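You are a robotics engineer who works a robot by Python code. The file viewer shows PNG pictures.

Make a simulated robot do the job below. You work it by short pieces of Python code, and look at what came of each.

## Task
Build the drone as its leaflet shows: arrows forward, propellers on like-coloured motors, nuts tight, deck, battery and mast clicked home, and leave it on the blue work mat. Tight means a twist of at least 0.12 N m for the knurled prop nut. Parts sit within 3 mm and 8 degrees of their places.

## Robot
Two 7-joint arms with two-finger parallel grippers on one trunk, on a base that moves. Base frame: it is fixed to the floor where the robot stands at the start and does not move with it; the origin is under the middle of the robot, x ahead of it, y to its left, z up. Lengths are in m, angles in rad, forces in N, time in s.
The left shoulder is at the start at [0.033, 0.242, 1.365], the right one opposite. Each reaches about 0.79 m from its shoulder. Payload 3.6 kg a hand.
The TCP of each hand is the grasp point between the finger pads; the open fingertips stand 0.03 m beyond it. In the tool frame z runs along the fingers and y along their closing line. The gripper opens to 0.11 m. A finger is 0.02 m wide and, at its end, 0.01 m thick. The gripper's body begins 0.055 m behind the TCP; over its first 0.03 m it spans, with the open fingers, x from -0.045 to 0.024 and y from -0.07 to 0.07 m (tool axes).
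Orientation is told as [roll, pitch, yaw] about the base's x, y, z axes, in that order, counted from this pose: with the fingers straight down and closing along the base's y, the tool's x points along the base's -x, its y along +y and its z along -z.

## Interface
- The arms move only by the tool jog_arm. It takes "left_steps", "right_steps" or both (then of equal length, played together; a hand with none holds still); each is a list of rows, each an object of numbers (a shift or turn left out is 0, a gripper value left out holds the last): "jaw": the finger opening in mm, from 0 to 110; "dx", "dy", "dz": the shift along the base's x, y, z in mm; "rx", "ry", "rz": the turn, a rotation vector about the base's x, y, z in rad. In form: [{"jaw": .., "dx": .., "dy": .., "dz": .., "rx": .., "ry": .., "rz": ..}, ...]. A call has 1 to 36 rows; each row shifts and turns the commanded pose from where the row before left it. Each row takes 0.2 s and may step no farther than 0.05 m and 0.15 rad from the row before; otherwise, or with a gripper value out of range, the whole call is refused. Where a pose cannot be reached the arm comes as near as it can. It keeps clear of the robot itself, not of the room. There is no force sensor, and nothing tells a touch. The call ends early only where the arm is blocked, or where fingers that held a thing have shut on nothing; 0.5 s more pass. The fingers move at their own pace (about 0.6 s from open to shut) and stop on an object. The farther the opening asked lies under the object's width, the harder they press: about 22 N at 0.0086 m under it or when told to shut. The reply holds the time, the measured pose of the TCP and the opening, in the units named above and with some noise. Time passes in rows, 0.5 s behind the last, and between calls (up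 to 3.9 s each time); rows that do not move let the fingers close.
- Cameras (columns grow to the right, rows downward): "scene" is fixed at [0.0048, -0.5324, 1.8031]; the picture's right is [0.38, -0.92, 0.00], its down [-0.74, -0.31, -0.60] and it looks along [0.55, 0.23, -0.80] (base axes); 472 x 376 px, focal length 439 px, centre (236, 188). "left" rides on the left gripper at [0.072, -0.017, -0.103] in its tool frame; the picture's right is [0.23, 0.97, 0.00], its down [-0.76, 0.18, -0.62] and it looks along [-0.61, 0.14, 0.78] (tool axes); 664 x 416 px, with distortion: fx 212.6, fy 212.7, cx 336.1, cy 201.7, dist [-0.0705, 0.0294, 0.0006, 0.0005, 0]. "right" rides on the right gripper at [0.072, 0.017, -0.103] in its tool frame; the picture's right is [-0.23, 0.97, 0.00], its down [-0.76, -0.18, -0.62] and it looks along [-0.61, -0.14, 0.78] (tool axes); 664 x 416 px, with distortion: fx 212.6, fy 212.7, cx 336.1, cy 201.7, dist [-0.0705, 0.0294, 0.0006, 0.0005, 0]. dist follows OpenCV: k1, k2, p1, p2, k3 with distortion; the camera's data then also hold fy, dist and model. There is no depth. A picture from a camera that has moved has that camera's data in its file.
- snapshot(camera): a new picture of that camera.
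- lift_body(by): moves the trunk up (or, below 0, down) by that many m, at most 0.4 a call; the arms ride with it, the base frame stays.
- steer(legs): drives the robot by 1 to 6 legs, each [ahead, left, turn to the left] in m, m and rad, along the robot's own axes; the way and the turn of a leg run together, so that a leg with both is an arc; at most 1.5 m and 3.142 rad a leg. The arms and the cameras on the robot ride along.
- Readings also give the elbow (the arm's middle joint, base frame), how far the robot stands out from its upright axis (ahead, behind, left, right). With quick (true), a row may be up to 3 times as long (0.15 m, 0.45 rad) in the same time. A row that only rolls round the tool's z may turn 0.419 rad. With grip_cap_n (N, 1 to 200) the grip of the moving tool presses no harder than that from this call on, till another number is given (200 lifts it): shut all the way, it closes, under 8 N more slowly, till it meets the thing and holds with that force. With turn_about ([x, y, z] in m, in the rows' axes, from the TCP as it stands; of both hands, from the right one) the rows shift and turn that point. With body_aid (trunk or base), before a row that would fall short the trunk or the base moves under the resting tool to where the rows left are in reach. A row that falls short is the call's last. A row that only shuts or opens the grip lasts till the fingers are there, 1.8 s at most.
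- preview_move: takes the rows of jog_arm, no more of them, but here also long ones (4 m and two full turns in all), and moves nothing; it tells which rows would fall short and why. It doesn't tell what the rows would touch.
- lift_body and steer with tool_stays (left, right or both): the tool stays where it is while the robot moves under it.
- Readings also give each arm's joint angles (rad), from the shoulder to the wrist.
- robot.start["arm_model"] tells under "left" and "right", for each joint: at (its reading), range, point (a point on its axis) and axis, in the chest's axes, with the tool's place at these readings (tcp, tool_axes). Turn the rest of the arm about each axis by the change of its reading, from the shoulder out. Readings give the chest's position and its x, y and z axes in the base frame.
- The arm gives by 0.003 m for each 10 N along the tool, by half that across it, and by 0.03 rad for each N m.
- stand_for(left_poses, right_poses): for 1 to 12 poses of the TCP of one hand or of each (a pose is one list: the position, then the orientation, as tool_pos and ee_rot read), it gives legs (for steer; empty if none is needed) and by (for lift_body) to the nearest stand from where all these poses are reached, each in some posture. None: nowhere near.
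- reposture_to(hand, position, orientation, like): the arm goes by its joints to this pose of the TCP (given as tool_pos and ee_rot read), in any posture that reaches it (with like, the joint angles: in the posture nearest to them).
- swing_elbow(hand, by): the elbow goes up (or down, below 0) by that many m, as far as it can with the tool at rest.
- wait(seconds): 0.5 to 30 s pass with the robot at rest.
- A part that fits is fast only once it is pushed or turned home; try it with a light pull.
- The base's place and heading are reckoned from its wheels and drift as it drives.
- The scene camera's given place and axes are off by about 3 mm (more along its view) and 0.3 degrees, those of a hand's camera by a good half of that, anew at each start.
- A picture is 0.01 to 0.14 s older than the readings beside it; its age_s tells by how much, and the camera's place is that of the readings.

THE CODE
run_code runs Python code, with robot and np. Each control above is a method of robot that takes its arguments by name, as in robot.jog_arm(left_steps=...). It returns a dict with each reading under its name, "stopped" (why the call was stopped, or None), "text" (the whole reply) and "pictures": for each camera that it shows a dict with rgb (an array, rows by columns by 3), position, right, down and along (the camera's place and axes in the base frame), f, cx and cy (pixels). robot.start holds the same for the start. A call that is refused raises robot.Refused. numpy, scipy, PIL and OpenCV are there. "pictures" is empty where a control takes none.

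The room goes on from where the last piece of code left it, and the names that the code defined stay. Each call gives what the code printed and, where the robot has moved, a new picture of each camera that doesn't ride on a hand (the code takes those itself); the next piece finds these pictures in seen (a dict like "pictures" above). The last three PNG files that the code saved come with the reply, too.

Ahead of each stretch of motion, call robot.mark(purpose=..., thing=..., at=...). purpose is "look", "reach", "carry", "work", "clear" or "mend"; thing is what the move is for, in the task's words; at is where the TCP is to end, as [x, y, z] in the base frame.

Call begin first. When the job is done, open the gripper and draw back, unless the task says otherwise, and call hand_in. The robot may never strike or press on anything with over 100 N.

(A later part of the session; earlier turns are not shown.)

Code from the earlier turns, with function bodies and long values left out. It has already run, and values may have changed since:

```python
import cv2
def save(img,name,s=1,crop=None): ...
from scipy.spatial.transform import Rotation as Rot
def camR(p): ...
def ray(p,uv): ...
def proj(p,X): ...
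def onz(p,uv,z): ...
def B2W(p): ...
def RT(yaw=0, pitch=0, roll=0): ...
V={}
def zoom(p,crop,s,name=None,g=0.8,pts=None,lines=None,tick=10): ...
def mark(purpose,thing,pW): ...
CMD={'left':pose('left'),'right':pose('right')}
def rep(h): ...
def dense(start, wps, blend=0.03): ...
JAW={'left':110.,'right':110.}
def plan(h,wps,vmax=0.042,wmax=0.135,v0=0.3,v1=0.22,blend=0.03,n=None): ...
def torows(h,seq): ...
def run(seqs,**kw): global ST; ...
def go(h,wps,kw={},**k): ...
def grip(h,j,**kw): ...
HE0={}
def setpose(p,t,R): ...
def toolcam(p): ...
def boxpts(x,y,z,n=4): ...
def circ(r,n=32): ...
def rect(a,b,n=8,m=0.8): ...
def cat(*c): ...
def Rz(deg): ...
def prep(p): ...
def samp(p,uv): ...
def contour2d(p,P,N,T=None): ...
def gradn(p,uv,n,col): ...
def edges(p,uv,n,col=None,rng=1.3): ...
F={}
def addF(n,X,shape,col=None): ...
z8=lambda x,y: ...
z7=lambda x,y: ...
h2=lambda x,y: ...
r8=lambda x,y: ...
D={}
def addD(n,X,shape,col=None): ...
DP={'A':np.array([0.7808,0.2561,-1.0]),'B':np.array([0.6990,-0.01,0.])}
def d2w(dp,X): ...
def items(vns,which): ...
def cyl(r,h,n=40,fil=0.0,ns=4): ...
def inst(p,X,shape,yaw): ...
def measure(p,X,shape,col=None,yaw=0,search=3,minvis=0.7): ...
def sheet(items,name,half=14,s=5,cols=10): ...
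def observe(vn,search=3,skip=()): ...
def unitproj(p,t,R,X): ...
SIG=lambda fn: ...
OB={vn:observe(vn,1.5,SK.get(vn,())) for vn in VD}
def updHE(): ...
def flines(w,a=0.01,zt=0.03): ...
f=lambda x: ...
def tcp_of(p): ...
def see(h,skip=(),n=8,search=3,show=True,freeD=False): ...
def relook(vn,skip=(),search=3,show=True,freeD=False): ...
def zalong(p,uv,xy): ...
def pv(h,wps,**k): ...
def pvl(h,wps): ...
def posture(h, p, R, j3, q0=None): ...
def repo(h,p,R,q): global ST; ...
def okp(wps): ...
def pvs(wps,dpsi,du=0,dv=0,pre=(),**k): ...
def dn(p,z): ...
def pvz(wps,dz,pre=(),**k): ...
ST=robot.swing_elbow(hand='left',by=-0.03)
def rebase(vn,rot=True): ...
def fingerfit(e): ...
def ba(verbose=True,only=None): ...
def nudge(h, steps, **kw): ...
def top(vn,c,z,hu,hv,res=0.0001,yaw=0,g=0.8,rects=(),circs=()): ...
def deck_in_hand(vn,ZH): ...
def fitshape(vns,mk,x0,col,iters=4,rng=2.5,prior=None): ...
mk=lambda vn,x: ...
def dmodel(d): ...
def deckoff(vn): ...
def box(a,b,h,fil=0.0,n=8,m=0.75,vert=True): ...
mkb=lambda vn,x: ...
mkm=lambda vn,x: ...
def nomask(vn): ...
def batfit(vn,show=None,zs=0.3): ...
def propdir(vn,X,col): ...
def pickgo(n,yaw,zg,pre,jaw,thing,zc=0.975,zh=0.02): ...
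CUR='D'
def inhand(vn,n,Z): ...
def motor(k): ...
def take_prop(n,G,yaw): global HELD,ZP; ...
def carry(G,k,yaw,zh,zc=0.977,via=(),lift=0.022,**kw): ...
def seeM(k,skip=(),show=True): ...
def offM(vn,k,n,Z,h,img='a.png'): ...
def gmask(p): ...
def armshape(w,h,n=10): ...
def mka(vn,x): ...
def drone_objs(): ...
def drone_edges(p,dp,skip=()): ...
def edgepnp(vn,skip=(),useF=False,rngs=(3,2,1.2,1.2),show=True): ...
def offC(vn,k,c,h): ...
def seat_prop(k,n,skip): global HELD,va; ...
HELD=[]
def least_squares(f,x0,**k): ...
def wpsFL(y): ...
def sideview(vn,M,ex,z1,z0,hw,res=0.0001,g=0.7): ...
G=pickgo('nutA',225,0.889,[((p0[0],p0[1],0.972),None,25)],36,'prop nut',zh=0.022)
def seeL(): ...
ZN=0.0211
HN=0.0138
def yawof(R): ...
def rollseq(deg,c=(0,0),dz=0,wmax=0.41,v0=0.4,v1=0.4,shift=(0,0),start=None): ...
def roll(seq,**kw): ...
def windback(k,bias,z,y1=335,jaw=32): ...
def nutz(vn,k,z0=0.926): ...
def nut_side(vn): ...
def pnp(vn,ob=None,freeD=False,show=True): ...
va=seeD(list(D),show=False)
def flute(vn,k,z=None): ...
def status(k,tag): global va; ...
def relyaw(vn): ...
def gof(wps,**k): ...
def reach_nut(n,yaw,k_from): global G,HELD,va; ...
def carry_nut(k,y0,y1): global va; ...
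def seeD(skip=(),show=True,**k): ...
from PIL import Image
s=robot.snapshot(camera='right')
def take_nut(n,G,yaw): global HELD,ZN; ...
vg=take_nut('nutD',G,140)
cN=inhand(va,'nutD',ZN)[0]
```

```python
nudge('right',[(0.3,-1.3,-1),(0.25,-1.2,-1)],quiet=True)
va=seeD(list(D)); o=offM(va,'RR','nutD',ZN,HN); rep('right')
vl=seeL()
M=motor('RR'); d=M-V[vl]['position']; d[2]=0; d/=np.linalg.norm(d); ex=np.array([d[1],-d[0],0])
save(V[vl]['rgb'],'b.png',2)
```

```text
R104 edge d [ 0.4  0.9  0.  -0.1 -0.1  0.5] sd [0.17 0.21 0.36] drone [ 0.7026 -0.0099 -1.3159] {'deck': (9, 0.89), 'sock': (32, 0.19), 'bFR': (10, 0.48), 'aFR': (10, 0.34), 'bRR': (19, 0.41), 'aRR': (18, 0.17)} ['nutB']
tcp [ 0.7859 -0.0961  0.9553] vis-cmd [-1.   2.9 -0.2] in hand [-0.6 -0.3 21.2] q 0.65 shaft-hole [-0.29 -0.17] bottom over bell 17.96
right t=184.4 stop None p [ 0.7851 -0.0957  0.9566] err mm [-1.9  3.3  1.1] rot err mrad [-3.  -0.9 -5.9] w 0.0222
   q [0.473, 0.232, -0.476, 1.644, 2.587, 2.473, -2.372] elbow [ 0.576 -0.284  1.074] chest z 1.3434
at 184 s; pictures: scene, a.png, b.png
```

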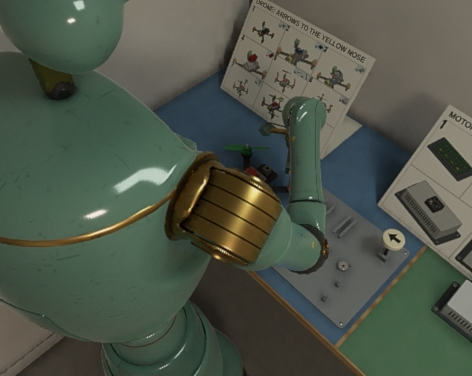

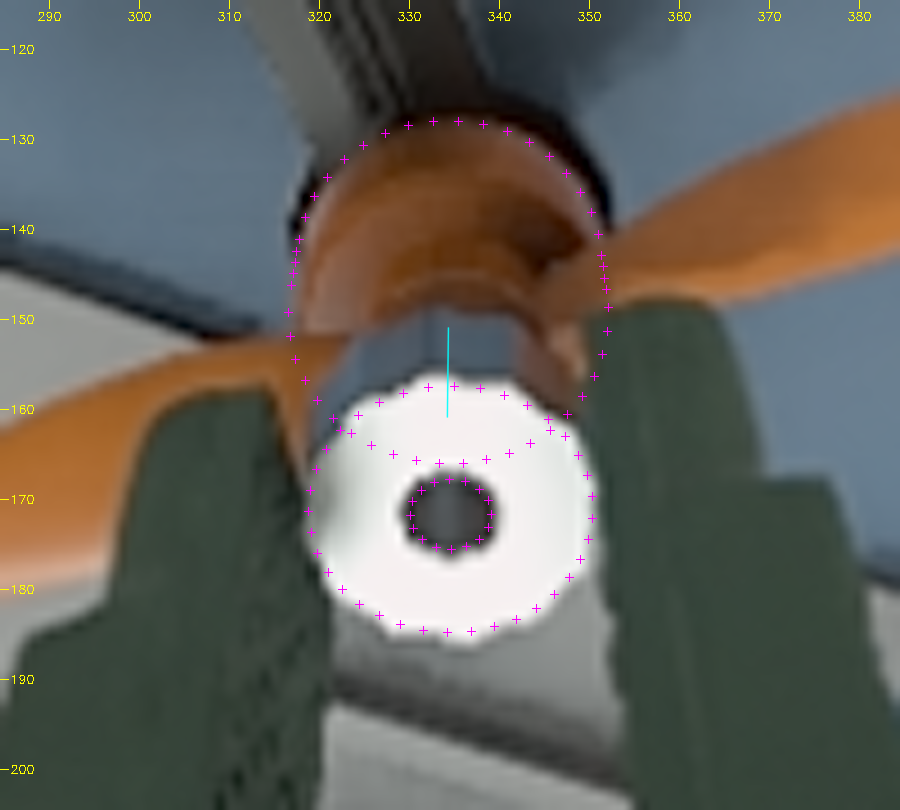

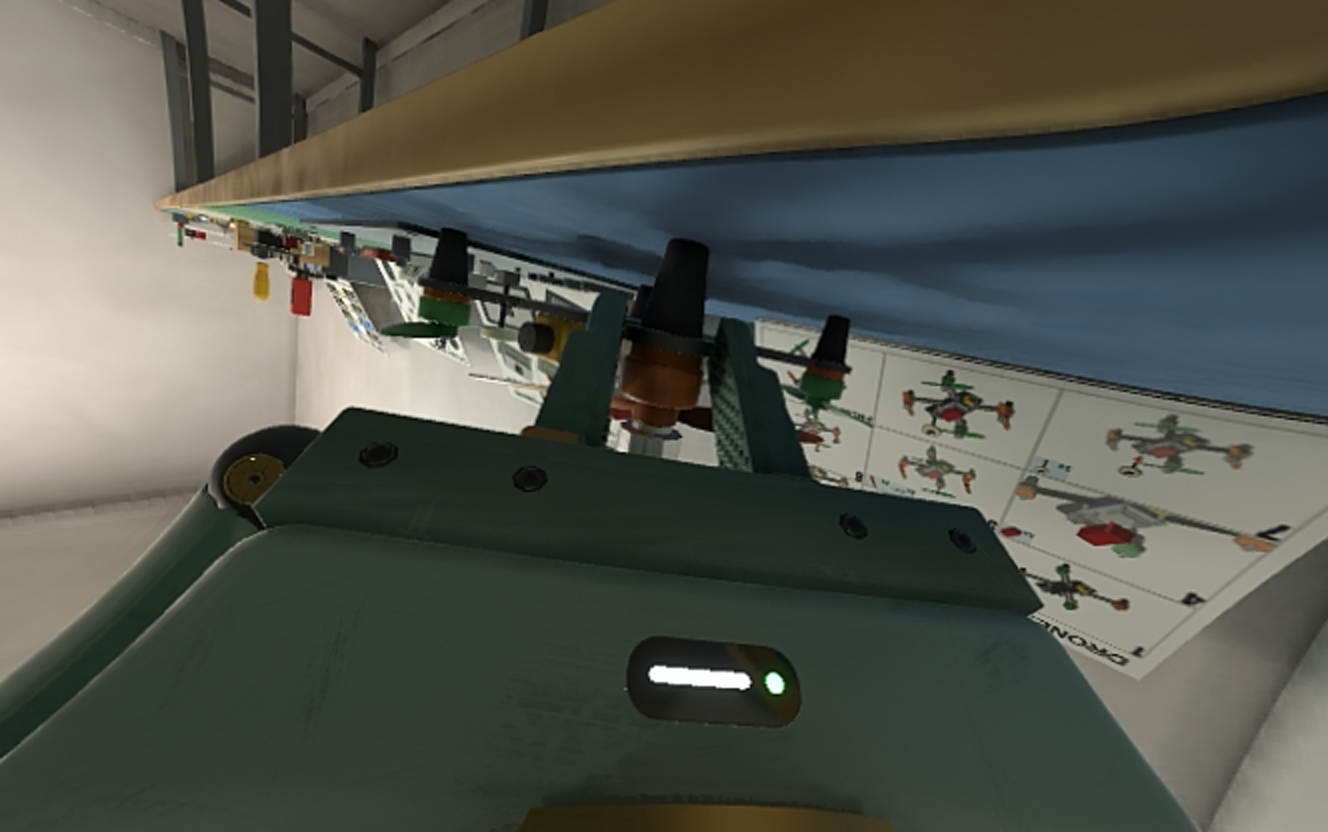

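```python
DP[CUR][2]=-0.93
def refit(vn,k,c,starts=((0,0,0),(0,1,1),(0,-1,-1),(0,1,0),(0,0,1))):
    p=V[vn]; pos=p['position'].copy(); R_=camR(p).copy()
    for d in starts:
        setpose(p,pos+np.array(d)*1e-3,R_); dp=edgepnp(vn,rngs=(2,1.5,1.2,1.2))
        t,R=tcp_of(p); o=(d2w(dp,D['b'+k]['X'])-t-R@c)*1e3; print('    ',o.round(2),-o[2]-HN*1e3)
refit('R103','RR',cN); refit('R104','RR',cN)
zoom('R104',(20,0,440,200),3,'a.png',0.6,pts=V['R104']['es']);zoom('R103',(20,0,440,200),3,'b.png',0.6,pts=V['R103']['es']);
```

```text
R103 edge d [-0.5  0.8 -0.3 -0.1 -0.   0.3] sd [0.17 0.17 0.26] drone [ 0.7026 -0.0099 -0.9693] {'deck': (13, 0.45), 'sock': (37, 0.23), 'bFR': (26, 0.12), 'aFR': (11, 0.22), 'bRR': (19, 0.13), 'aRR': (19, 0.41)} ['nutB']
     [  0.68  -2.98 -34.54] 20.739136163373274
R103 edge d [-0.5  0.8 -0.3 -0.1 -0.   0.3] sd [0.17 0.17 0.26] drone [ 0.7026 -0.0099 -0.9693] {'deck': (13, 0.45), 'sock': (37, 0.23), 'bFR': (26, 0.12), 'aFR': (11, 0.22), 'bRR': (19, 0.13), 'aRR': (19, 0.41)} ['nutB']
     [  0.68  -2.98 -34.54] 20.739097616716883
R103 edge d [-0.5  0.8 -0.3 -0.1 -0.   0.3] sd [0.17 0.17 0.26] drone [ 0.7026 -0.0099 -0.9693] {'deck': (13, 0.45), 'sock': (37, 0.23), 'bFR': (26, 0.12), 'aFR': (11, 0.22), 'bRR': (19, 0.13), 'aRR': (19, 0.41)} ['nutB']
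     [  0.68  -2.99 -34.54] 20.73913582521689
R103 edge d [-0.5  0.8 -0.3 -0.1 -0.   0.3] sd [0.17 0.17 0.26] drone [ 0.7026 -0.0099 -0.9693] {'deck': (13, 0.45), 'sock': (37, 0.23), 'bFR': (26, 0.12), 'aFR': (11, 0.22), 'bRR': (19, 0.13), 'aRR': (19, 0.41)} ['nutB']
     [  0.68  -2.98 -34.54] 20.739136317077396
R103 edge d [-0.5  0.8 -0.3 -0.1 -0.   0.3] sd [0.17 0.17 0.26] drone [ 0.7026 -0.0099 -0.9693] {'deck': (13, 0.45), 'sock': (37, 0.23), 'bFR': (26, 0.12), 'aFR': (11, 0.22), 'bRR': (19, 0.13), 'aRR': (19, 0.41)} ['nutB']
     [  0.68  -2.98 -34.54] 20.739135622028613
R104 edge d [ 0.4  1.5  0.4 -0.1 -0.   0.3] sd [0.17 0.16 0.27] drone [ 0.7026 -0.0099 -0.9609] {'deck': (12, 0.42), 'sock': (32, 0.23), 'bFR': (26, 0.14), 'aFR': (8, 0.42), 'bRR': (19, 0.2), 'aRR': (18, 0.33)} ['nutB']
     [  0.27  -0.25 -32.14] 18.33845549170107
R104 edge d [ 0.4  1.5  0.4 -0.1 -0.   0.3] sd [0.17 0.16 0.27] drone [ 0.7026 -0.0099 -0.9609] {'deck': (12, 0.42), 'sock': (32, 0.23), 'bFR': (26, 0.14), 'aFR': (8, 0.42), 'bRR': (19, 0.2), 'aRR': (18, 0.33)} ['nutB']
     [  0.27  -0.25 -32.14] 18.338444403913016
R104 edge d [ 0.4  1.4  0.3 -0.1 -0.   0.3] sd [0.17 0.18 0.32] drone [ 0.7026 -0.0099 -0.9918] {'deck': (10, 0.47), 'sock': (32, 0.22), 'bFR': (20, 0.13), 'aFR': (1, 2.01), 'bRR': (19, 0.19), 'aRR': (18, 0.31)} ['nutB']
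     [  0.21  -0.24 -32.07] 18.27354480933146
R104 edge d [ 0.4  1.5  0.4 -0.1 -0.   0.3] sd [0.17 0.16 0.27] drone [ 0.7026 -0.0099 -0.9609] {'deck': (12, 0.42), 'sock': (32, 0.23), 'bFR': (26, 0.14), 'aFR': (8, 0.42), 'bRR': (19, 0.2), 'aRR': (18, 0.33)} ['nutB']
     [  0.27  -0.25 -32.14] 18.338445109569996
R104 edge d [ 0.4  1.5  0.4 -0.1 -0.   0.3] sd [0.17 0.16 0.27] drone [ 0.7026 -0.0099 -0.9609] {'deck': (12, 0.42), 'sock': (32, 0.23), 'bFR': (26, 0.14), 'aFR': (8, 0.42), 'bRR': (19, 0.2), 'aRR': (18, 0.33)} ['nutB']
     [  0.27  -0.25 -32.14] 18.33845027238082
at 184 s; pictures: a.png, b.png
```

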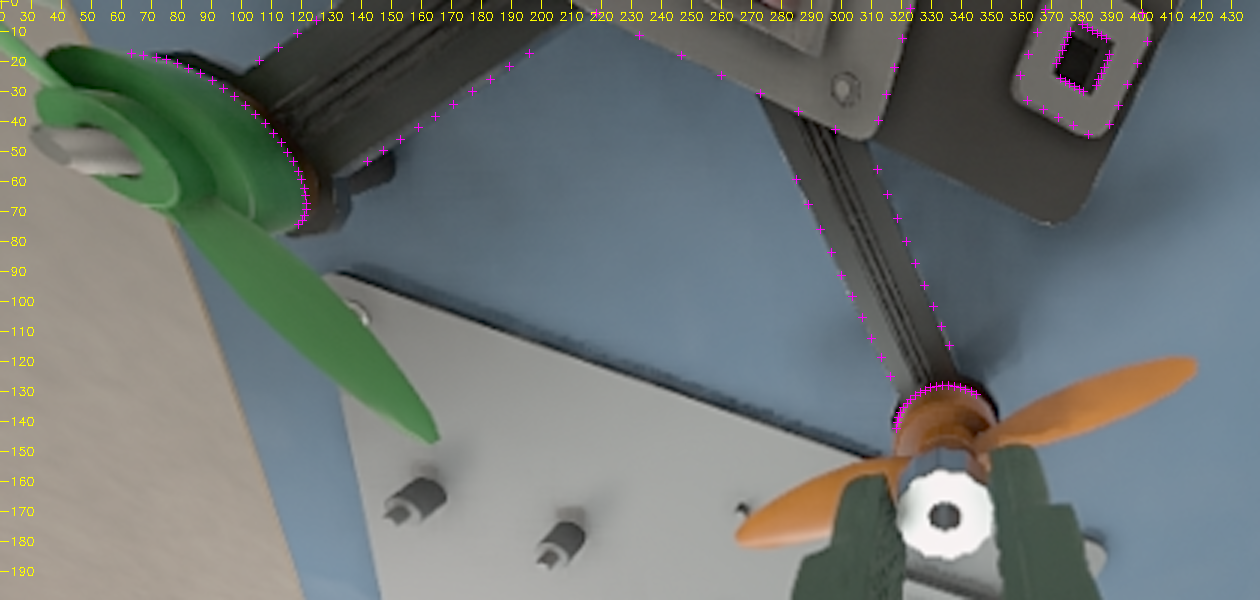

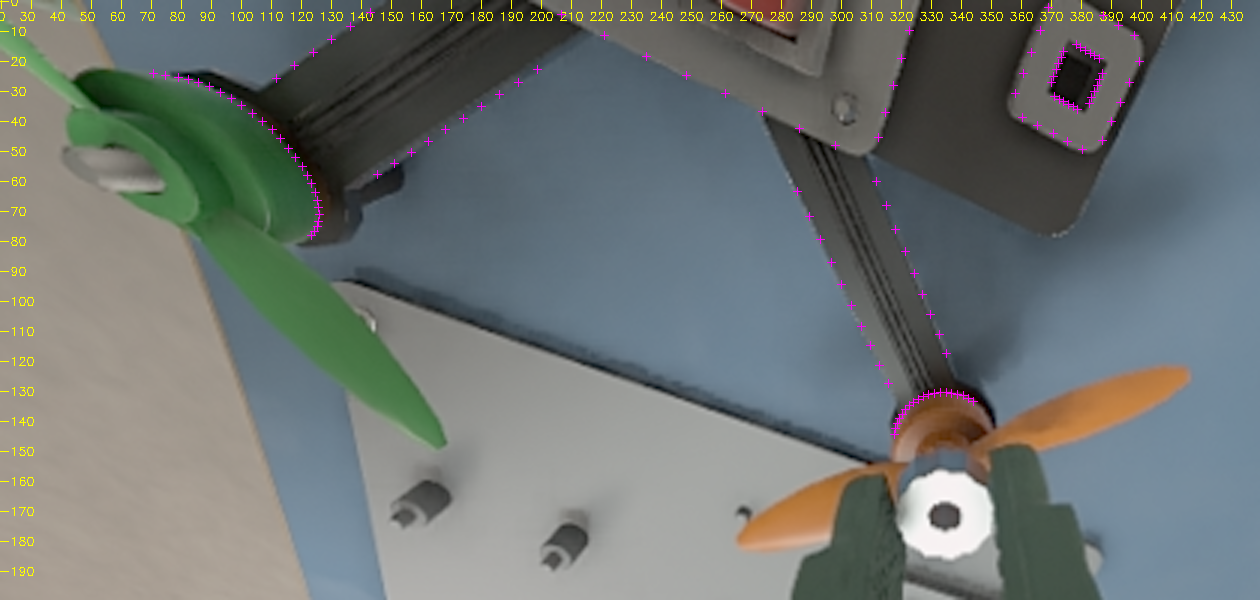

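```python
DP[CUR][2]=-0.96
def seeD2(show=True):
    # edge fit from the last bias; keeps the drone's pose unless the fit is good
    dp0=DP[CUR].copy(); vn=seeD(list(D),show=False); DP[CUR]=dp0.copy(); p=V[vn]
    def score():
        es=drone_edges(p,p['dp']); r=[]
        for n,P,N,T,col in es:
            uv,nn,ok=contour2d(p,P,N,T); d,st=edges(p,uv,nn,col,2); r.append(np.minimum(st/15,1)/(1+(d/0.4)**2))
        return np.concatenate(r).mean()
    pos=p['position'].copy(); R_=camR(p).copy(); best=(score(),pos,R_,p['dp'])
    for d in [(0,0,0),(0,1,.7),(0,-1,-.7),(1,0,.7),(-1,0,-.7),(0,-1,.7),(0,1,-.7),(-1,0,.7),(1,0,-.7)]:
        setpose(p,pos+np.array(d)*1e-3,R_); edgepnp(vn,rngs=(2,1.5,1.2,1.2),show=False); s=score()
        if s>best[0]: best=(s,p['position'].copy(),camR(p).copy(),p['dp'])
    setpose(p,best[1],best[2]); DP[CUR]=edgepnp(vn,rngs=(1.2,1.2),show=show); p['score']=best[0]
    return vn
nudge('right',[(0.15,-0.15,-2),(0,0,-2.5),(0,0,-2.3),(0,0,-1.4)],quiet=True)
va=seeD2(); o=offM(va,'RR','nutD',ZN,HN); rep('right')
```

```text
R105 edge d [-0.1  1.5 -1.1 -0.  -0.1  0.4] sd [0.17 0.16 0.27] drone [ 0.7026 -0.0099 -1.0853] {'deck': (10, 0.4), 'sock': (30, 0.22), 'bFR': (25, 0.18), 'aFR': (7, 0.65), 'bRR': (19, 0.18), 'aRR': (19, 0.2)} ['nutB']
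tcp [ 0.7862 -0.0961  0.9491] vis-cmd [-0.9  3.   1.8] in hand [-0.72 -0.31 21.2 ] q 0.71 shaft-hole [-0.23  0.24] bottom over bell 11.76
right t=185.3 stop None p [ 0.7861 -0.0973  0.95  ] err mm [-1.   1.8  2.7] rot err mrad [-2.7 -3.1 -5.9] w 0.0222
   q [0.461, 0.22, -0.464, 1.628, 2.587, 2.442, -2.368] elbow [ 0.572 -0.28   1.073] chest z 1.3435
at 185 s; pictures: scene, a.png
```

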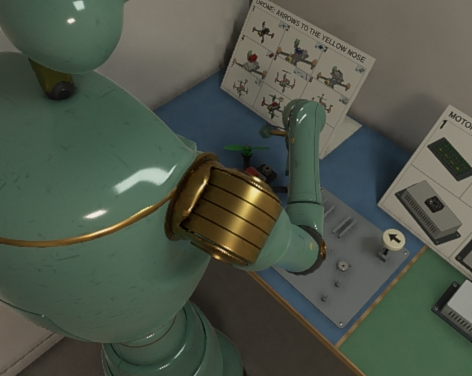

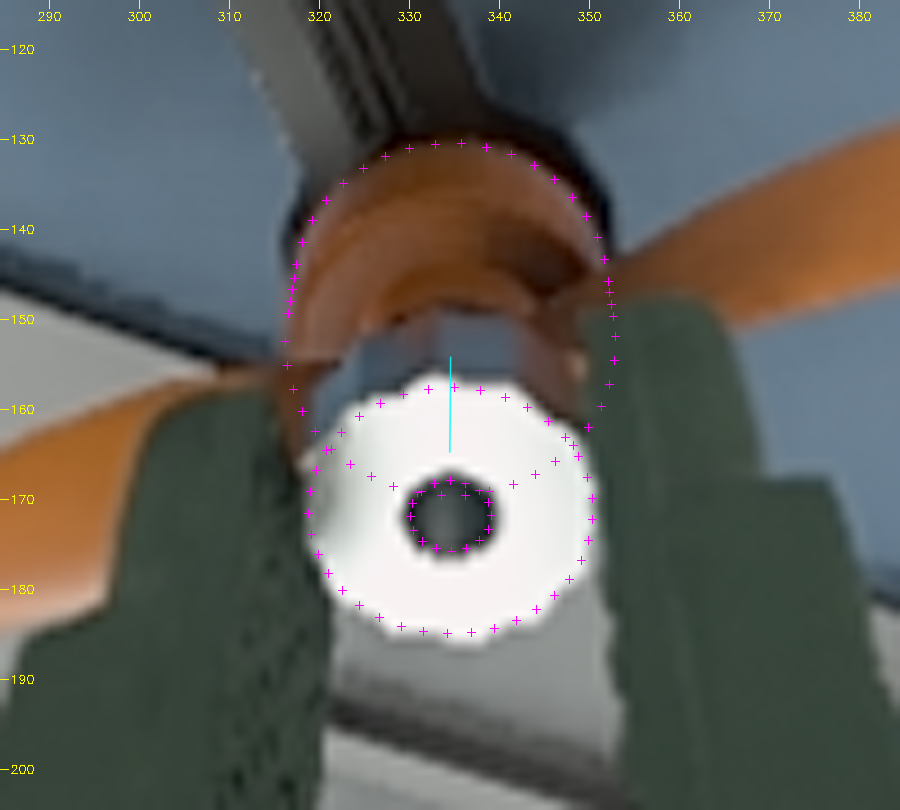

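```python
k='RR'; M=motor(k); mark('work','prop nut',[M[0],M[1],0.9425])
status(k,'start')
roll(rollseq(-315,cN,-1.0),quiet=True)
status(k,'s1'); o=offM(va,'RR','nutD',ZN,HN); rep('right')
```

```text
start R106 yaw 305 lag mrad: read -5.9 cam -3.8 w 0.0222 j7 -2.368 flute(world,hand,amp) (28.2, 23.4, 0.26) top 0.9285 vis-cmd [-0.9  3.   1.9] off [-0.  -0.6] drone yaw -1.11
s1 R107 yaw 350 lag mrad: read 0.7 cam 0.2 w 0.0218 j7 2.608 flute(world,hand,amp) (13.4, 23.4, 0.15) top 0.9279 vis-cmd [1.2 1.6 1.2] off [ 0.7 -0.2] drone yaw -1.18
tcp [ 0.7878 -0.0977  0.9475] vis-cmd [1.2 1.6 1.2] in hand [-1.31 -0.51 21.2 ] q 0.55 shaft-hole [-0.63  0.54] bottom over bell 10.13
right t=188.9 stop None p [ 0.7861 -0.0978  0.9484] err mm [-0.6  1.6  2.1] rot err mrad [-0.9 -4.9  0.7] w 0.0218
   q [0.358, -0.164, -0.047, 1.625, 1.981, 2.527, 2.608] elbow [ 0.519 -0.185  1.063] chest z 1.3438
at 189 s; pictures: scene, a.png
```

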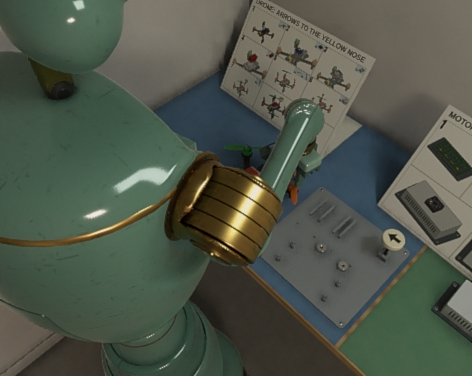

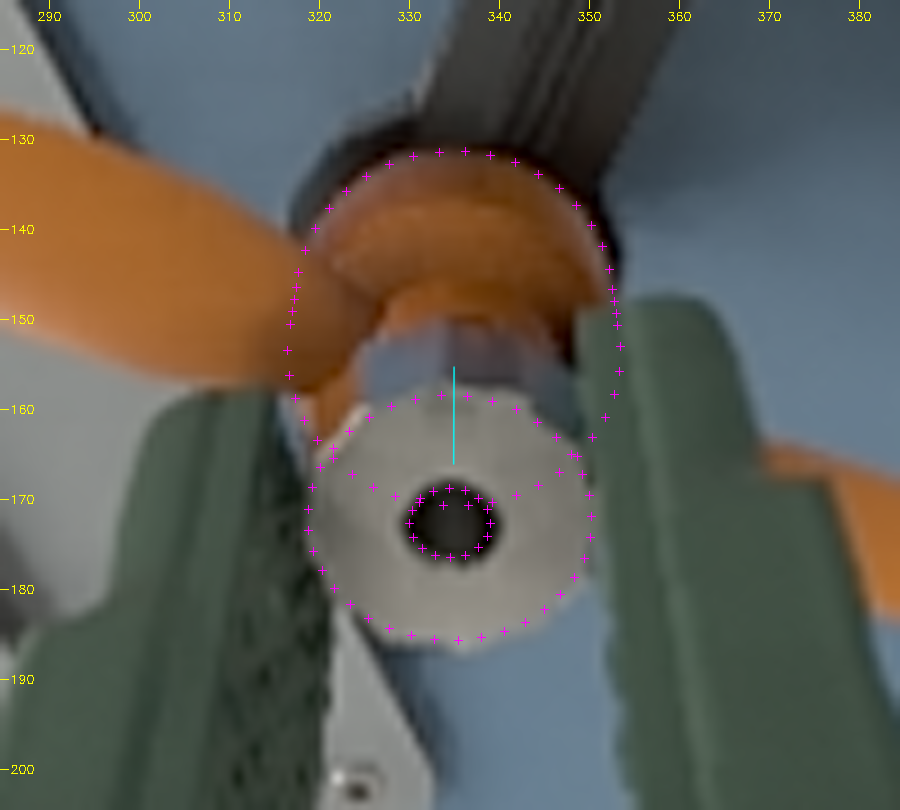

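```python
def yawR(): return (yawof(CMD['right'][1])+15)%360-15
def windback(k,bias,z,deg=315,jaw=31):
    grip('right',jaw,quiet=True)
    p,R=CMD['right']; M=motor(k)
    roll(rollseq(deg,(0,0),(z-p[2])*1e3,shift=(M[:2]-p[:2])*1e3-np.array(bias)),quiet=True)
def status(k,tag):
    global va
    va=seeD2(show=False); p=V[va]; t,R=tcp_of(p)
    e=lambda R_:Rot.from_matrix(R_@p['cmd'][1].T).as_rotvec()[2]*1e3
    print(tag,va,'sc %.2f'%p['score'],'yaw %.0f'%(yawof(p['cmd'][1])%360),'lag: read %.1f cam %.1f'%(e(p['Rt']),e(p['given'][1]@HE0['right'][1].T)),'w',p['width'],'j7',p['q'][6],'flute',flute(va,k),'top',float(nutz(va,k)[0]),'vis-cmd',((t-p['cmd'][0])*1e3).round(1),'off',((motor(k)-t)*1e3)[:2].round(1),'z %.4f'%t[2],'dyaw %.2f'%DP[CUR][2],'elb',B2W(ST['right_elbow']).round(2))
    return va
am=robot.start['arm_model']['right']; print([ (j['range']) for j in (am['joints'] if isinstance(am,dict) and 'joints' in am else am)] if not (isinstance(am,dict) and 'range' in am) else am['range'])
TOT=315
windback(k,(-0.3,2.8),0.945,335)
status(k,'open')
zoom(va,(285,115,385,205),9,'a.png',0.7);
```

```text
[[-1.15192, 2.96706], [-0.40143, 2.56563], [-2.56563, 2.56563], [0.03491, 2.51327], [-2.86234, 2.86234], [-2.86234, 2.86234], [-3.00197, 3.00197]]
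open R108 sc 0.77 yaw 325 lag: read 5.0 cam 6.6 w 0.0309 j7 -2.628 flute (11.7, 16.3, 0.23) top 0.9278 vis-cmd [-0.9  1.7 -0.1] off [-0.7  1.2] z 0.9449 dyaw -0.81 elb [ 0.58 -0.3   1.08]
at 193 s; pictures: scene, a.png
```

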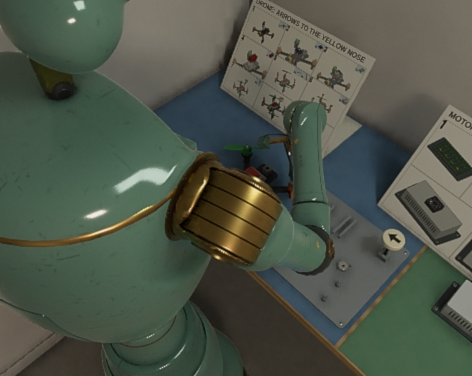

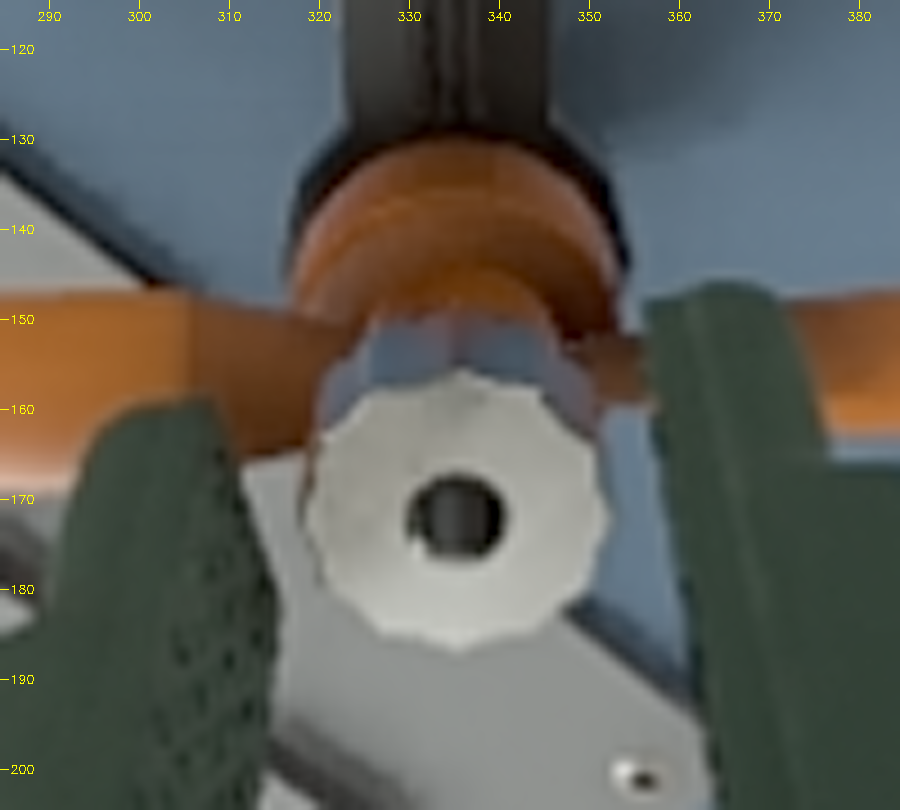

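```python
def stroke(k,deg,tag,back=None,zb=None):
    global TOT,BIAS,cS
    p=V[va]; t,R=tcp_of(p); o=motor(k)-t; o[2]=0; c=R.T@o; assert np.linalg.norm(o)<0.0022,o
    BIAS=((t-p['cmd'][0])*1e3)
    cS=np.array([c[0],0.0]); sh=(R@np.array([0,c[1],0]))[:2]*1e3*0.7
    grip('right',12,quiet=True); w=ST['right_width']; assert 0.018<w<0.024,w
    roll(rollseq(-deg,cS,-deg/360*1.25,shift=sh),quiet=True); TOT+=deg
    status(k,'%s TOT %d w0 %.4f'%(tag,TOT,w))
    if back:
        windback(k,BIAS[:2],zb-BIAS[2]*1e-3,back); status(k,'  open')
stroke(k,315,'s2',315,0.9445)
stroke(k,315,'s3',315,0.944)
zoom(va,(285,115,385,205),9,'a.png',0.7);
```

```text
s2 TOT 630 w0 0.0214 R109 sc 0.60 yaw 10 lag: read -7.4 cam -4.5 w 0.0211 j7 2.29 flute (2.0, 22.2, 0.25) top 0.9267 vis-cmd [-0.7  2.3 -0.4] off [-1.5 -0.8] z 0.9435 dyaw -0.92 elb [ 0.52 -0.18  1.06]
  open R110 sc 0.76 yaw 325 lag: read -1.0 cam -0.7 w 0.0307 j7 -2.627 flute (1.7, 6.8, 0.26) top 0.9266 vis-cmd [ 0.7  2.  -1.7] off [-1.  -0.5] z 0.9429 dyaw -0.91 elb [ 0.58 -0.29  1.08]
s3 TOT 945 w0 0.0207 R111 sc 0.62 yaw 10 lag: read -4.4 cam -4.2 w 0.0207 j7 2.297 flute (17.3, 7.4, 0.22) top 0.9258 vis-cmd [-0.   1.5 -1.7] off [-0.6 -0.5] z 0.9418 dyaw -1.33 elb [ 0.52 -0.18  1.06]
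  open R112 sc 0.78 yaw 325 lag: read 3.0 cam 2.7 w 0.0308 j7 -2.594 flute (17.2, 22.0, 0.26) top 0.9257 vis-cmd [ 1.4  2.9 -0.6] off [-0.8 -0.2] z 0.9451 dyaw -1.09 elb [ 0.58 -0.3   1.08]
at 211 s; pictures: scene, a.png
```

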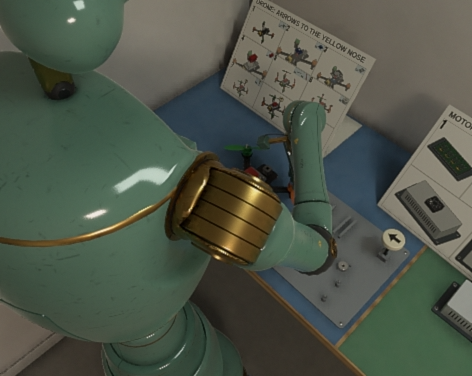

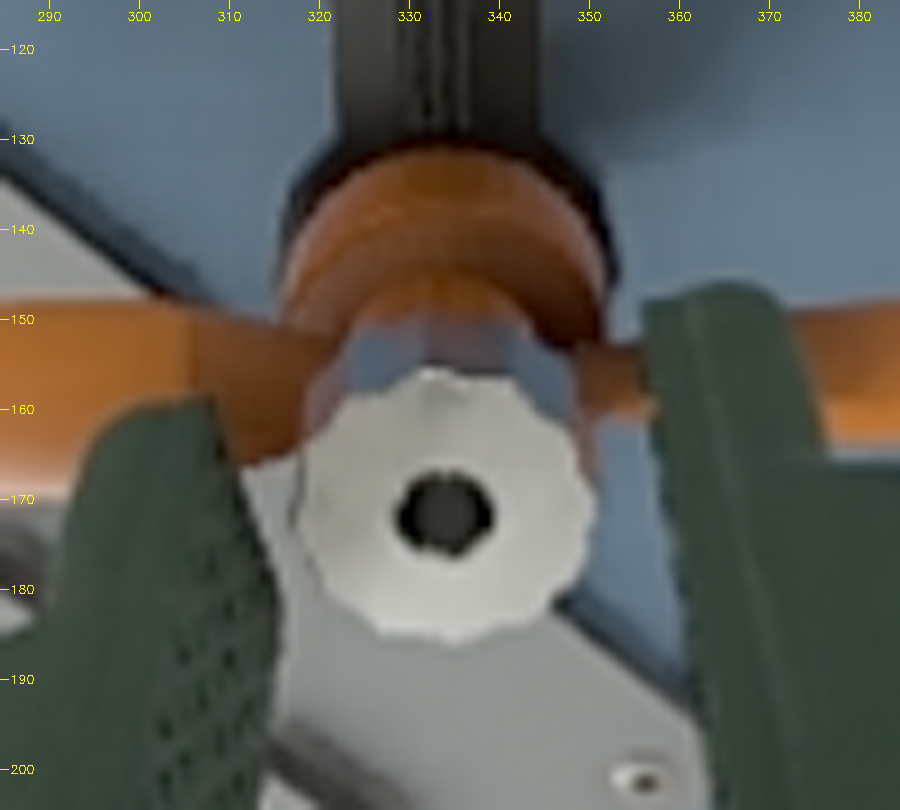

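```python
stroke(k,315,'s4',315,0.943)
stroke(k,205,'s5')
zoom(va,(235,95,435,225),5,'a.png',0.7);
```

```text
s4 TOT 1260 w0 0.0206 R113 sc 0.60 yaw 10 lag: read 0.6 cam 0.9 w 0.0206 j7 2.283 flute (3.8, 23.8, 0.23) top 0.9252 vis-cmd [-0.2  2.2 -0.5] off [ 0.3 -0.1] z 0.9441 dyaw -1.50 elb [ 0.52 -0.18  1.06]
  open R114 sc 0.71 yaw 325 lag: read 3.0 cam 2.9 w 0.0307 j7 -2.595 flute (2.7, 7.5, 0.26) top 0.925 vis-cmd [ 1.1  2.7 -1.6] off [-0.1 -0.3] z 0.9420 dyaw -1.39 elb [ 0.58 -0.3   1.08]
s5 TOT 1465 w0 0.0205 R115 sc 0.83 yaw 120 lag: read -3.2 cam -2.9 w 0.0218 j7 0.349 flute (3.5, 3.7, 0.24) top 0.9252 vis-cmd [0.8 1.8 0.2] off [0.  0.7] z 0.9431 dyaw -1.50 elb [ 0.52 -0.19  1.06]
at 224 s; pictures: scene, a.png
```

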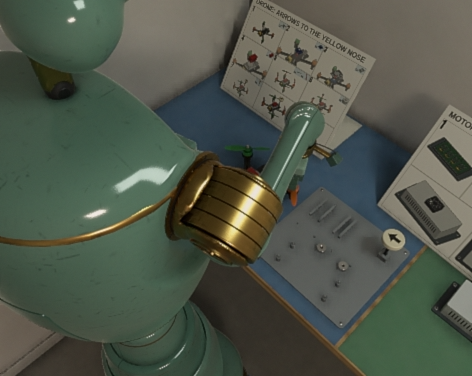

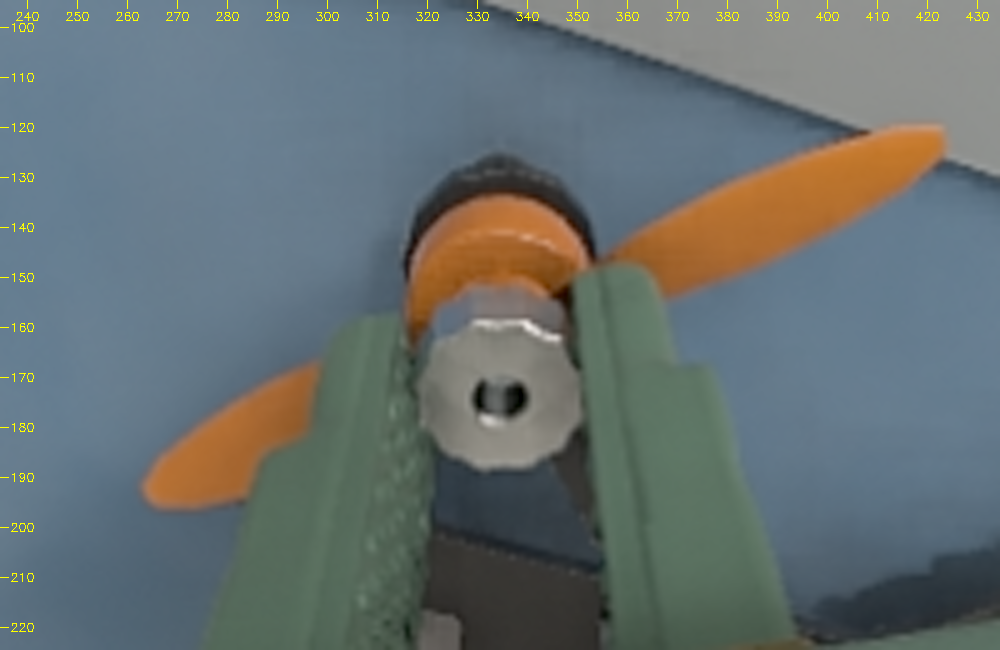

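```python
roll(rollseq(-35,cS,0,wmax=0.2),quiet=True); TOT+=35
status(k,'chk')
zoom(va,(235,95,435,225),5,'a.png',0.7);
```

```text
chk R116 sc 0.54 yaw 85 lag: read 2.6 cam 5.6 w 0.0217 j7 0.962 flute (3.7, 8.4, 0.26) top 0.9243 vis-cmd [ 0.4  2.3 -1. ] off [ 0.3 -0. ] z 0.9419 dyaw -1.63 elb [ 0.52 -0.19  1.06]
at 225 s; pictures: scene, a.png
```

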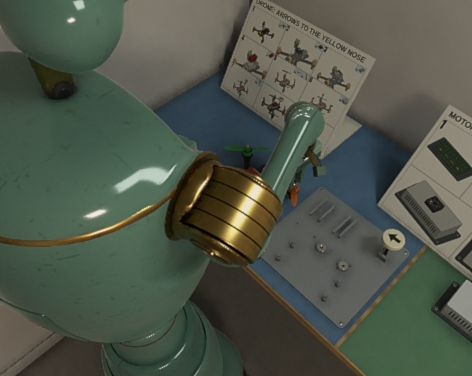

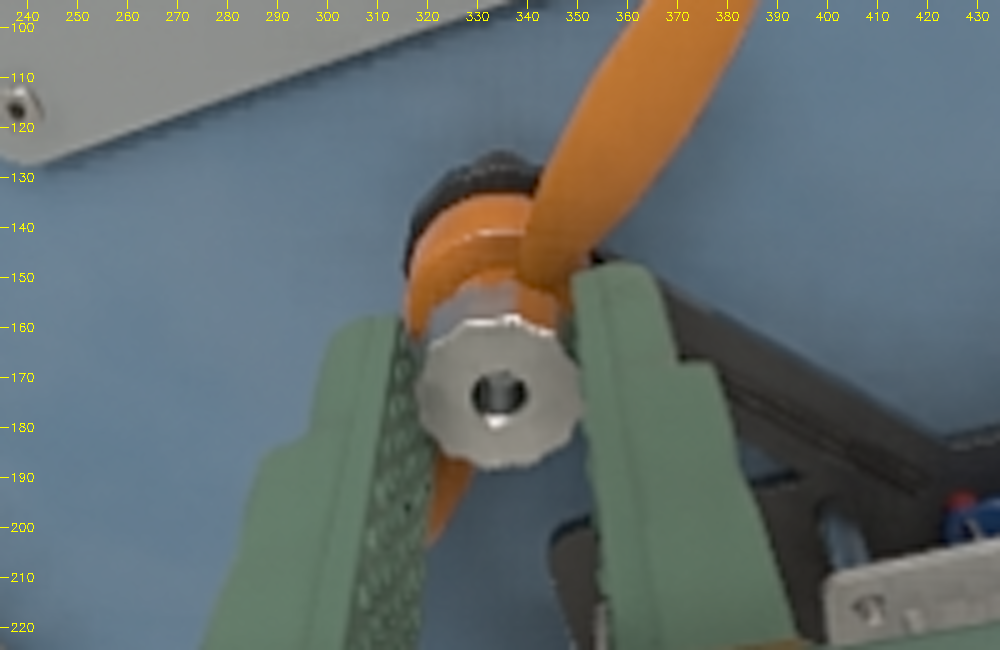

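```python
def relmove(v0,v1,z=0.852):
    p0,p1=V[v0],V[v1]; g=lambda p:cv2.cvtColor(np.clip(p['rgb'],0,255).astype(np.uint8),cv2.COLOR_RGB2GRAY)
    a,b=g(p0),g(p1); b=np.clip(b*(a[:150].mean()/b[:150].mean()),0,255).astype(np.uint8)
    m=np.zeros_like(a); m[:195]=255; m[:, :110]=255; m[:300,580:]=255; m[130:,230:440]=0; m[310:]=0
    pts=cv2.goodFeaturesToTrack(a,300,0.01,6,mask=m); q,st,er=cv2.calcOpticalFlowPyrLK(a,b,pts,None,winSize=(13,13),maxLevel=2)
    pts=pts[st[:,0]==1,0].astype(float); q=q[st[:,0]==1,0].astype(float)
    v=ray(p0,pts); o=p0['position']; t=np.where(v[:,2]<-0.05,(z-o[2])/np.minimum(v[:,2],-0.05),1.); X=o+v*np.minimum(t,1.)[:,None]
    t0,R0=tcp_of(p0); Rc=camR(p0)
    def f(x):
        Q=Rot.from_rotvec(x[3:]*1e-3).as_matrix()
        return (unitproj(p0,t0+x[:3]*1e-3+Q@(o-t0),Q@Rc,X)-q).ravel()
    s=least_squares(f,np.zeros(6),loss='cauchy',f_scale=0.1)
    return s.x.round(2),len(q),np.median(np.abs(s.fun)).round(3)
v0=va
grip('right',31,quiet=True)
status(k,'opened'); print(relmove(v0,va))
print({n:F[n]['X'] for n in ('nutB','nutC')},motor('FR'),motor('RL'))
save(V[va]['rgb'],'b.png',2)
```

```text
opened R117 sc 0.58 yaw 85 lag: read -4.4 cam -2.5 w 0.0312 j7 0.97 flute (3.7, 8.8, 0.27) top 0.9243 vis-cmd [ 0.7  2.5 -1.5] off [-0.  -0.2] z 0.9414 dyaw -1.64 elb [ 0.52 -0.19  1.06]
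(array([  0.26,   0.15,  -0.44,  -0.18,   0.7 , -10.19]), 84, np.float64(0.113))
{'nutB': array([ 0.7167, -0.2554,  0.868 ]), 'nutC': array([ 0.7148, -0.3211,  0.868 ])} [ 0.6153 -0.0947  0.9024] [0.7905 0.0707 0.9024]
at 226 s; pictures: scene, b.png
```

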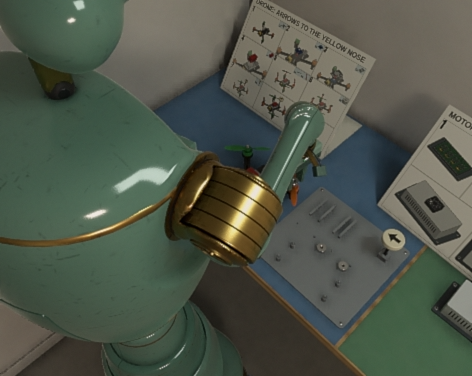

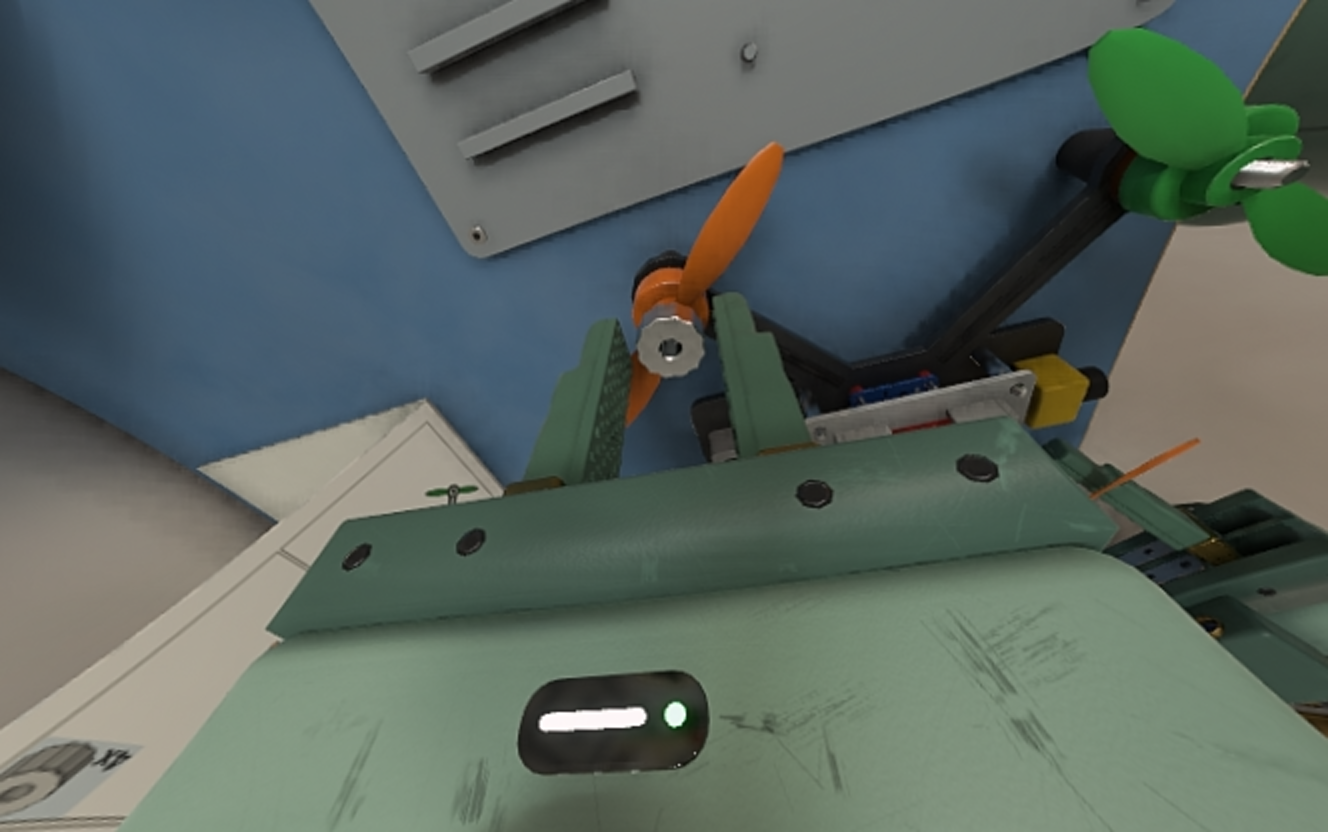

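```python
rebase(va,False)
reach_nut('nutB',201,'RR')
print(list(OB[va]))
def flute_at(vn,X):
    p=V[vn]; prep(p); a=np.arange(180)*2*np.pi/180; N=np.c_[np.cos(a),np.sin(a),0*a]
    m=measure(nomask(vn),np.array(X),cat(circ(0.0106,36),circ(0.0035,24)),None,0,3); c=onz(p,m[0],X[2])
    rs=np.arange(0.0095,0.0121,0.00005); im=samp(p,proj(p,(c+rs[None,:,None]*N[:,None]).reshape(-1,3))).reshape(180,-1,3)
    g=np.linalg.norm(np.gradient(im,axis=1),axis=2); r=rs[g.argmax(1)]; r=np.clip(r-np.median(r),-.0006,.0006)
    f=np.mean(r*np.exp(12j*a)); return round(float(np.degrees(np.angle(f))/12%30),1),round(float(abs(f)*2e3),2)
print(flute_at(va,F['nutB']['X']))
save(V[va]['rgb'],'b.png',2)
```

```text
refused, slower turn: row 3 steps farther than a row can; nothing moved
19 rows right t=230.5 stop None p [ 0.7167 -0.2555  0.9085] err mm [ 0.1 -0.1 -0.5] rot err mrad [ 0.6  1.3 -3. ] w 0.0359
   q [-0.019, 0.314, -0.016, 1.948, 2.578, 2.372, -0.864] elbow [ 0.449 -0.355  1.044] chest z 1.3435
R118 d [-1.  -0.7 -0.7  0.   0.   0.1] sd [0.28 0.22 0.45] {'nutB': 0.1, 'nutC': 0.1}
  tcp [ 0.7158 -0.2565  0.9088] vis-cmd [-0.9 -1.1 -0.2] [0.3 2.5 0.2] 
['nutB', 'nutC']
(10.8, 0.13)
at 230 s; pictures: scene, b.png
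```

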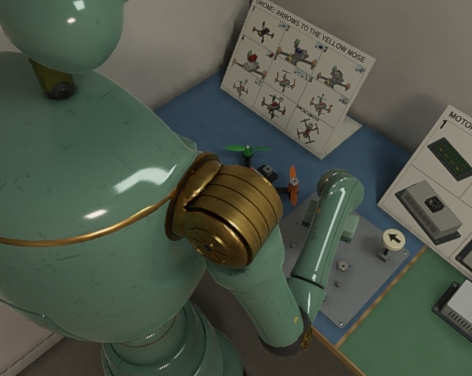

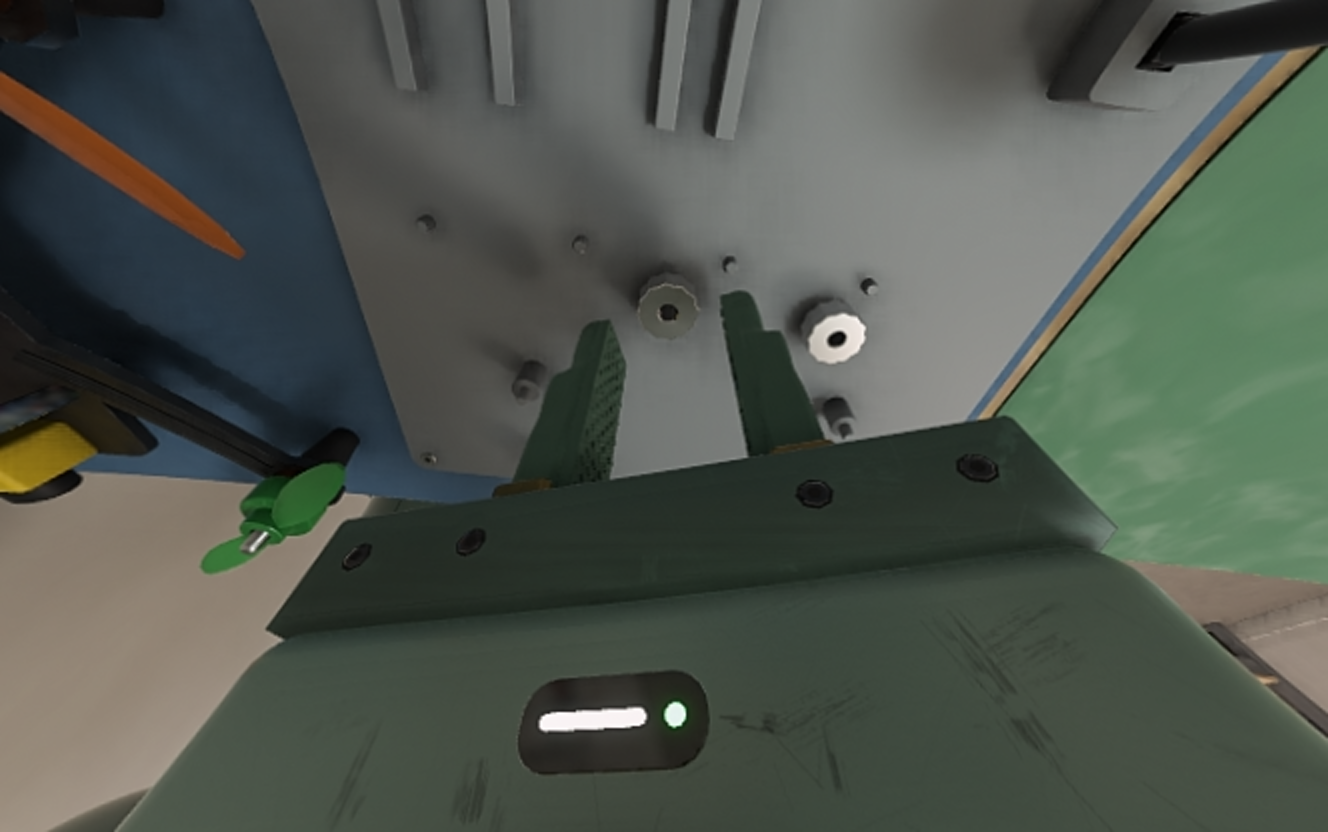

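```python
vg=take_nut('nutB',G,201); print(inhand(vg,'nutB',ZN))
k='RL'; n='nutB'
carry_nut(k,201,338)
va=seeD2()
cN=inhand(va,n,ZN)[0]; print(cN, ST['right_width']); o=offM(va,k,n,ZN,HN)
zoom(va,(0,0,664,416),2,'b.png',0.7,pts=V[va]['es']);
```

```text
R119 d [-0.2  0.1  0.   0.   0.  -0. ] sd [0.51 0.51 0.8 ] {'nutC': 0.0}
  tcp [ 0.7167 -0.256   0.8893] vis-cmd [ 0.  -0.6  0.3] [ 0.9  3.  -0.7] 
width 0.0208 nut top below TCP 0.02127385044343999 ['nutC']
(array([ 0.0007, -0.0002,  0.0213]), np.float64(0.48152476246288356))
refused, slower turn: row 3 steps farther than a row can; nothing moved
21 rows right t=237.8 stop None p [0.7901 0.072  0.9587] err mm [-0.4  1.3  1.2] rot err mrad [-2.1 -7.8 -0.9] w 0.0208
   q [0.737, -0.141, -0.653, 1.122, 2.677, 2.19, -2.613] elbow [ 0.605 -0.15   1.12 ] chest z 1.3436
R120 edge d [ 0.8  2.3 -1.1 -0.3 -0.2 -0.1] sd [0.16 0.17 0.17] drone [ 0.7029 -0.012  -1.7459] {'bat': (24, 0.35), 'deck': (37, 0.1), 'nose': (13, 0.12), 'sock': (44, 0.07), 'bFR': (5, 0.33), 'aFL': (4, 0.09), 'bRL': (16, 0.18), 'aRL': (9, 0.06), 'bRR': (28, 0.19), 'aRR': (6, 0.39)} ['nutC']
R121 edge d [ 0.8  2.3 -1.1 -0.2 -0.2 -0.2] sd [0.16 0.17 0.17] drone [ 0.7029 -0.012  -1.7557] {'bat': (24, 0.35), 'deck': (37, 0.1), 'nose': (13, 0.13), 'sock': (44, 0.06), 'bFR': (5, 0.35), 'aFL': (4, 0.04), 'bRL': (16, 0.15), 'aRL': (9, 0.07), 'bRR': (27, 0.2), 'aRR': (6, 0.38)} ['nutC']
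[ 0.0009 -0.0004  0.0213] 0.0208
tcp [0.7911 0.0726 0.9577] vis-cmd [0.6 1.9 0.2] in hand [ 0.85 -0.4  21.27] q 0.54 shaft-hole [ 0.41 -1.95] bottom over bell 20.22
at 238 s; pictures: scene, a.png, b.png
```

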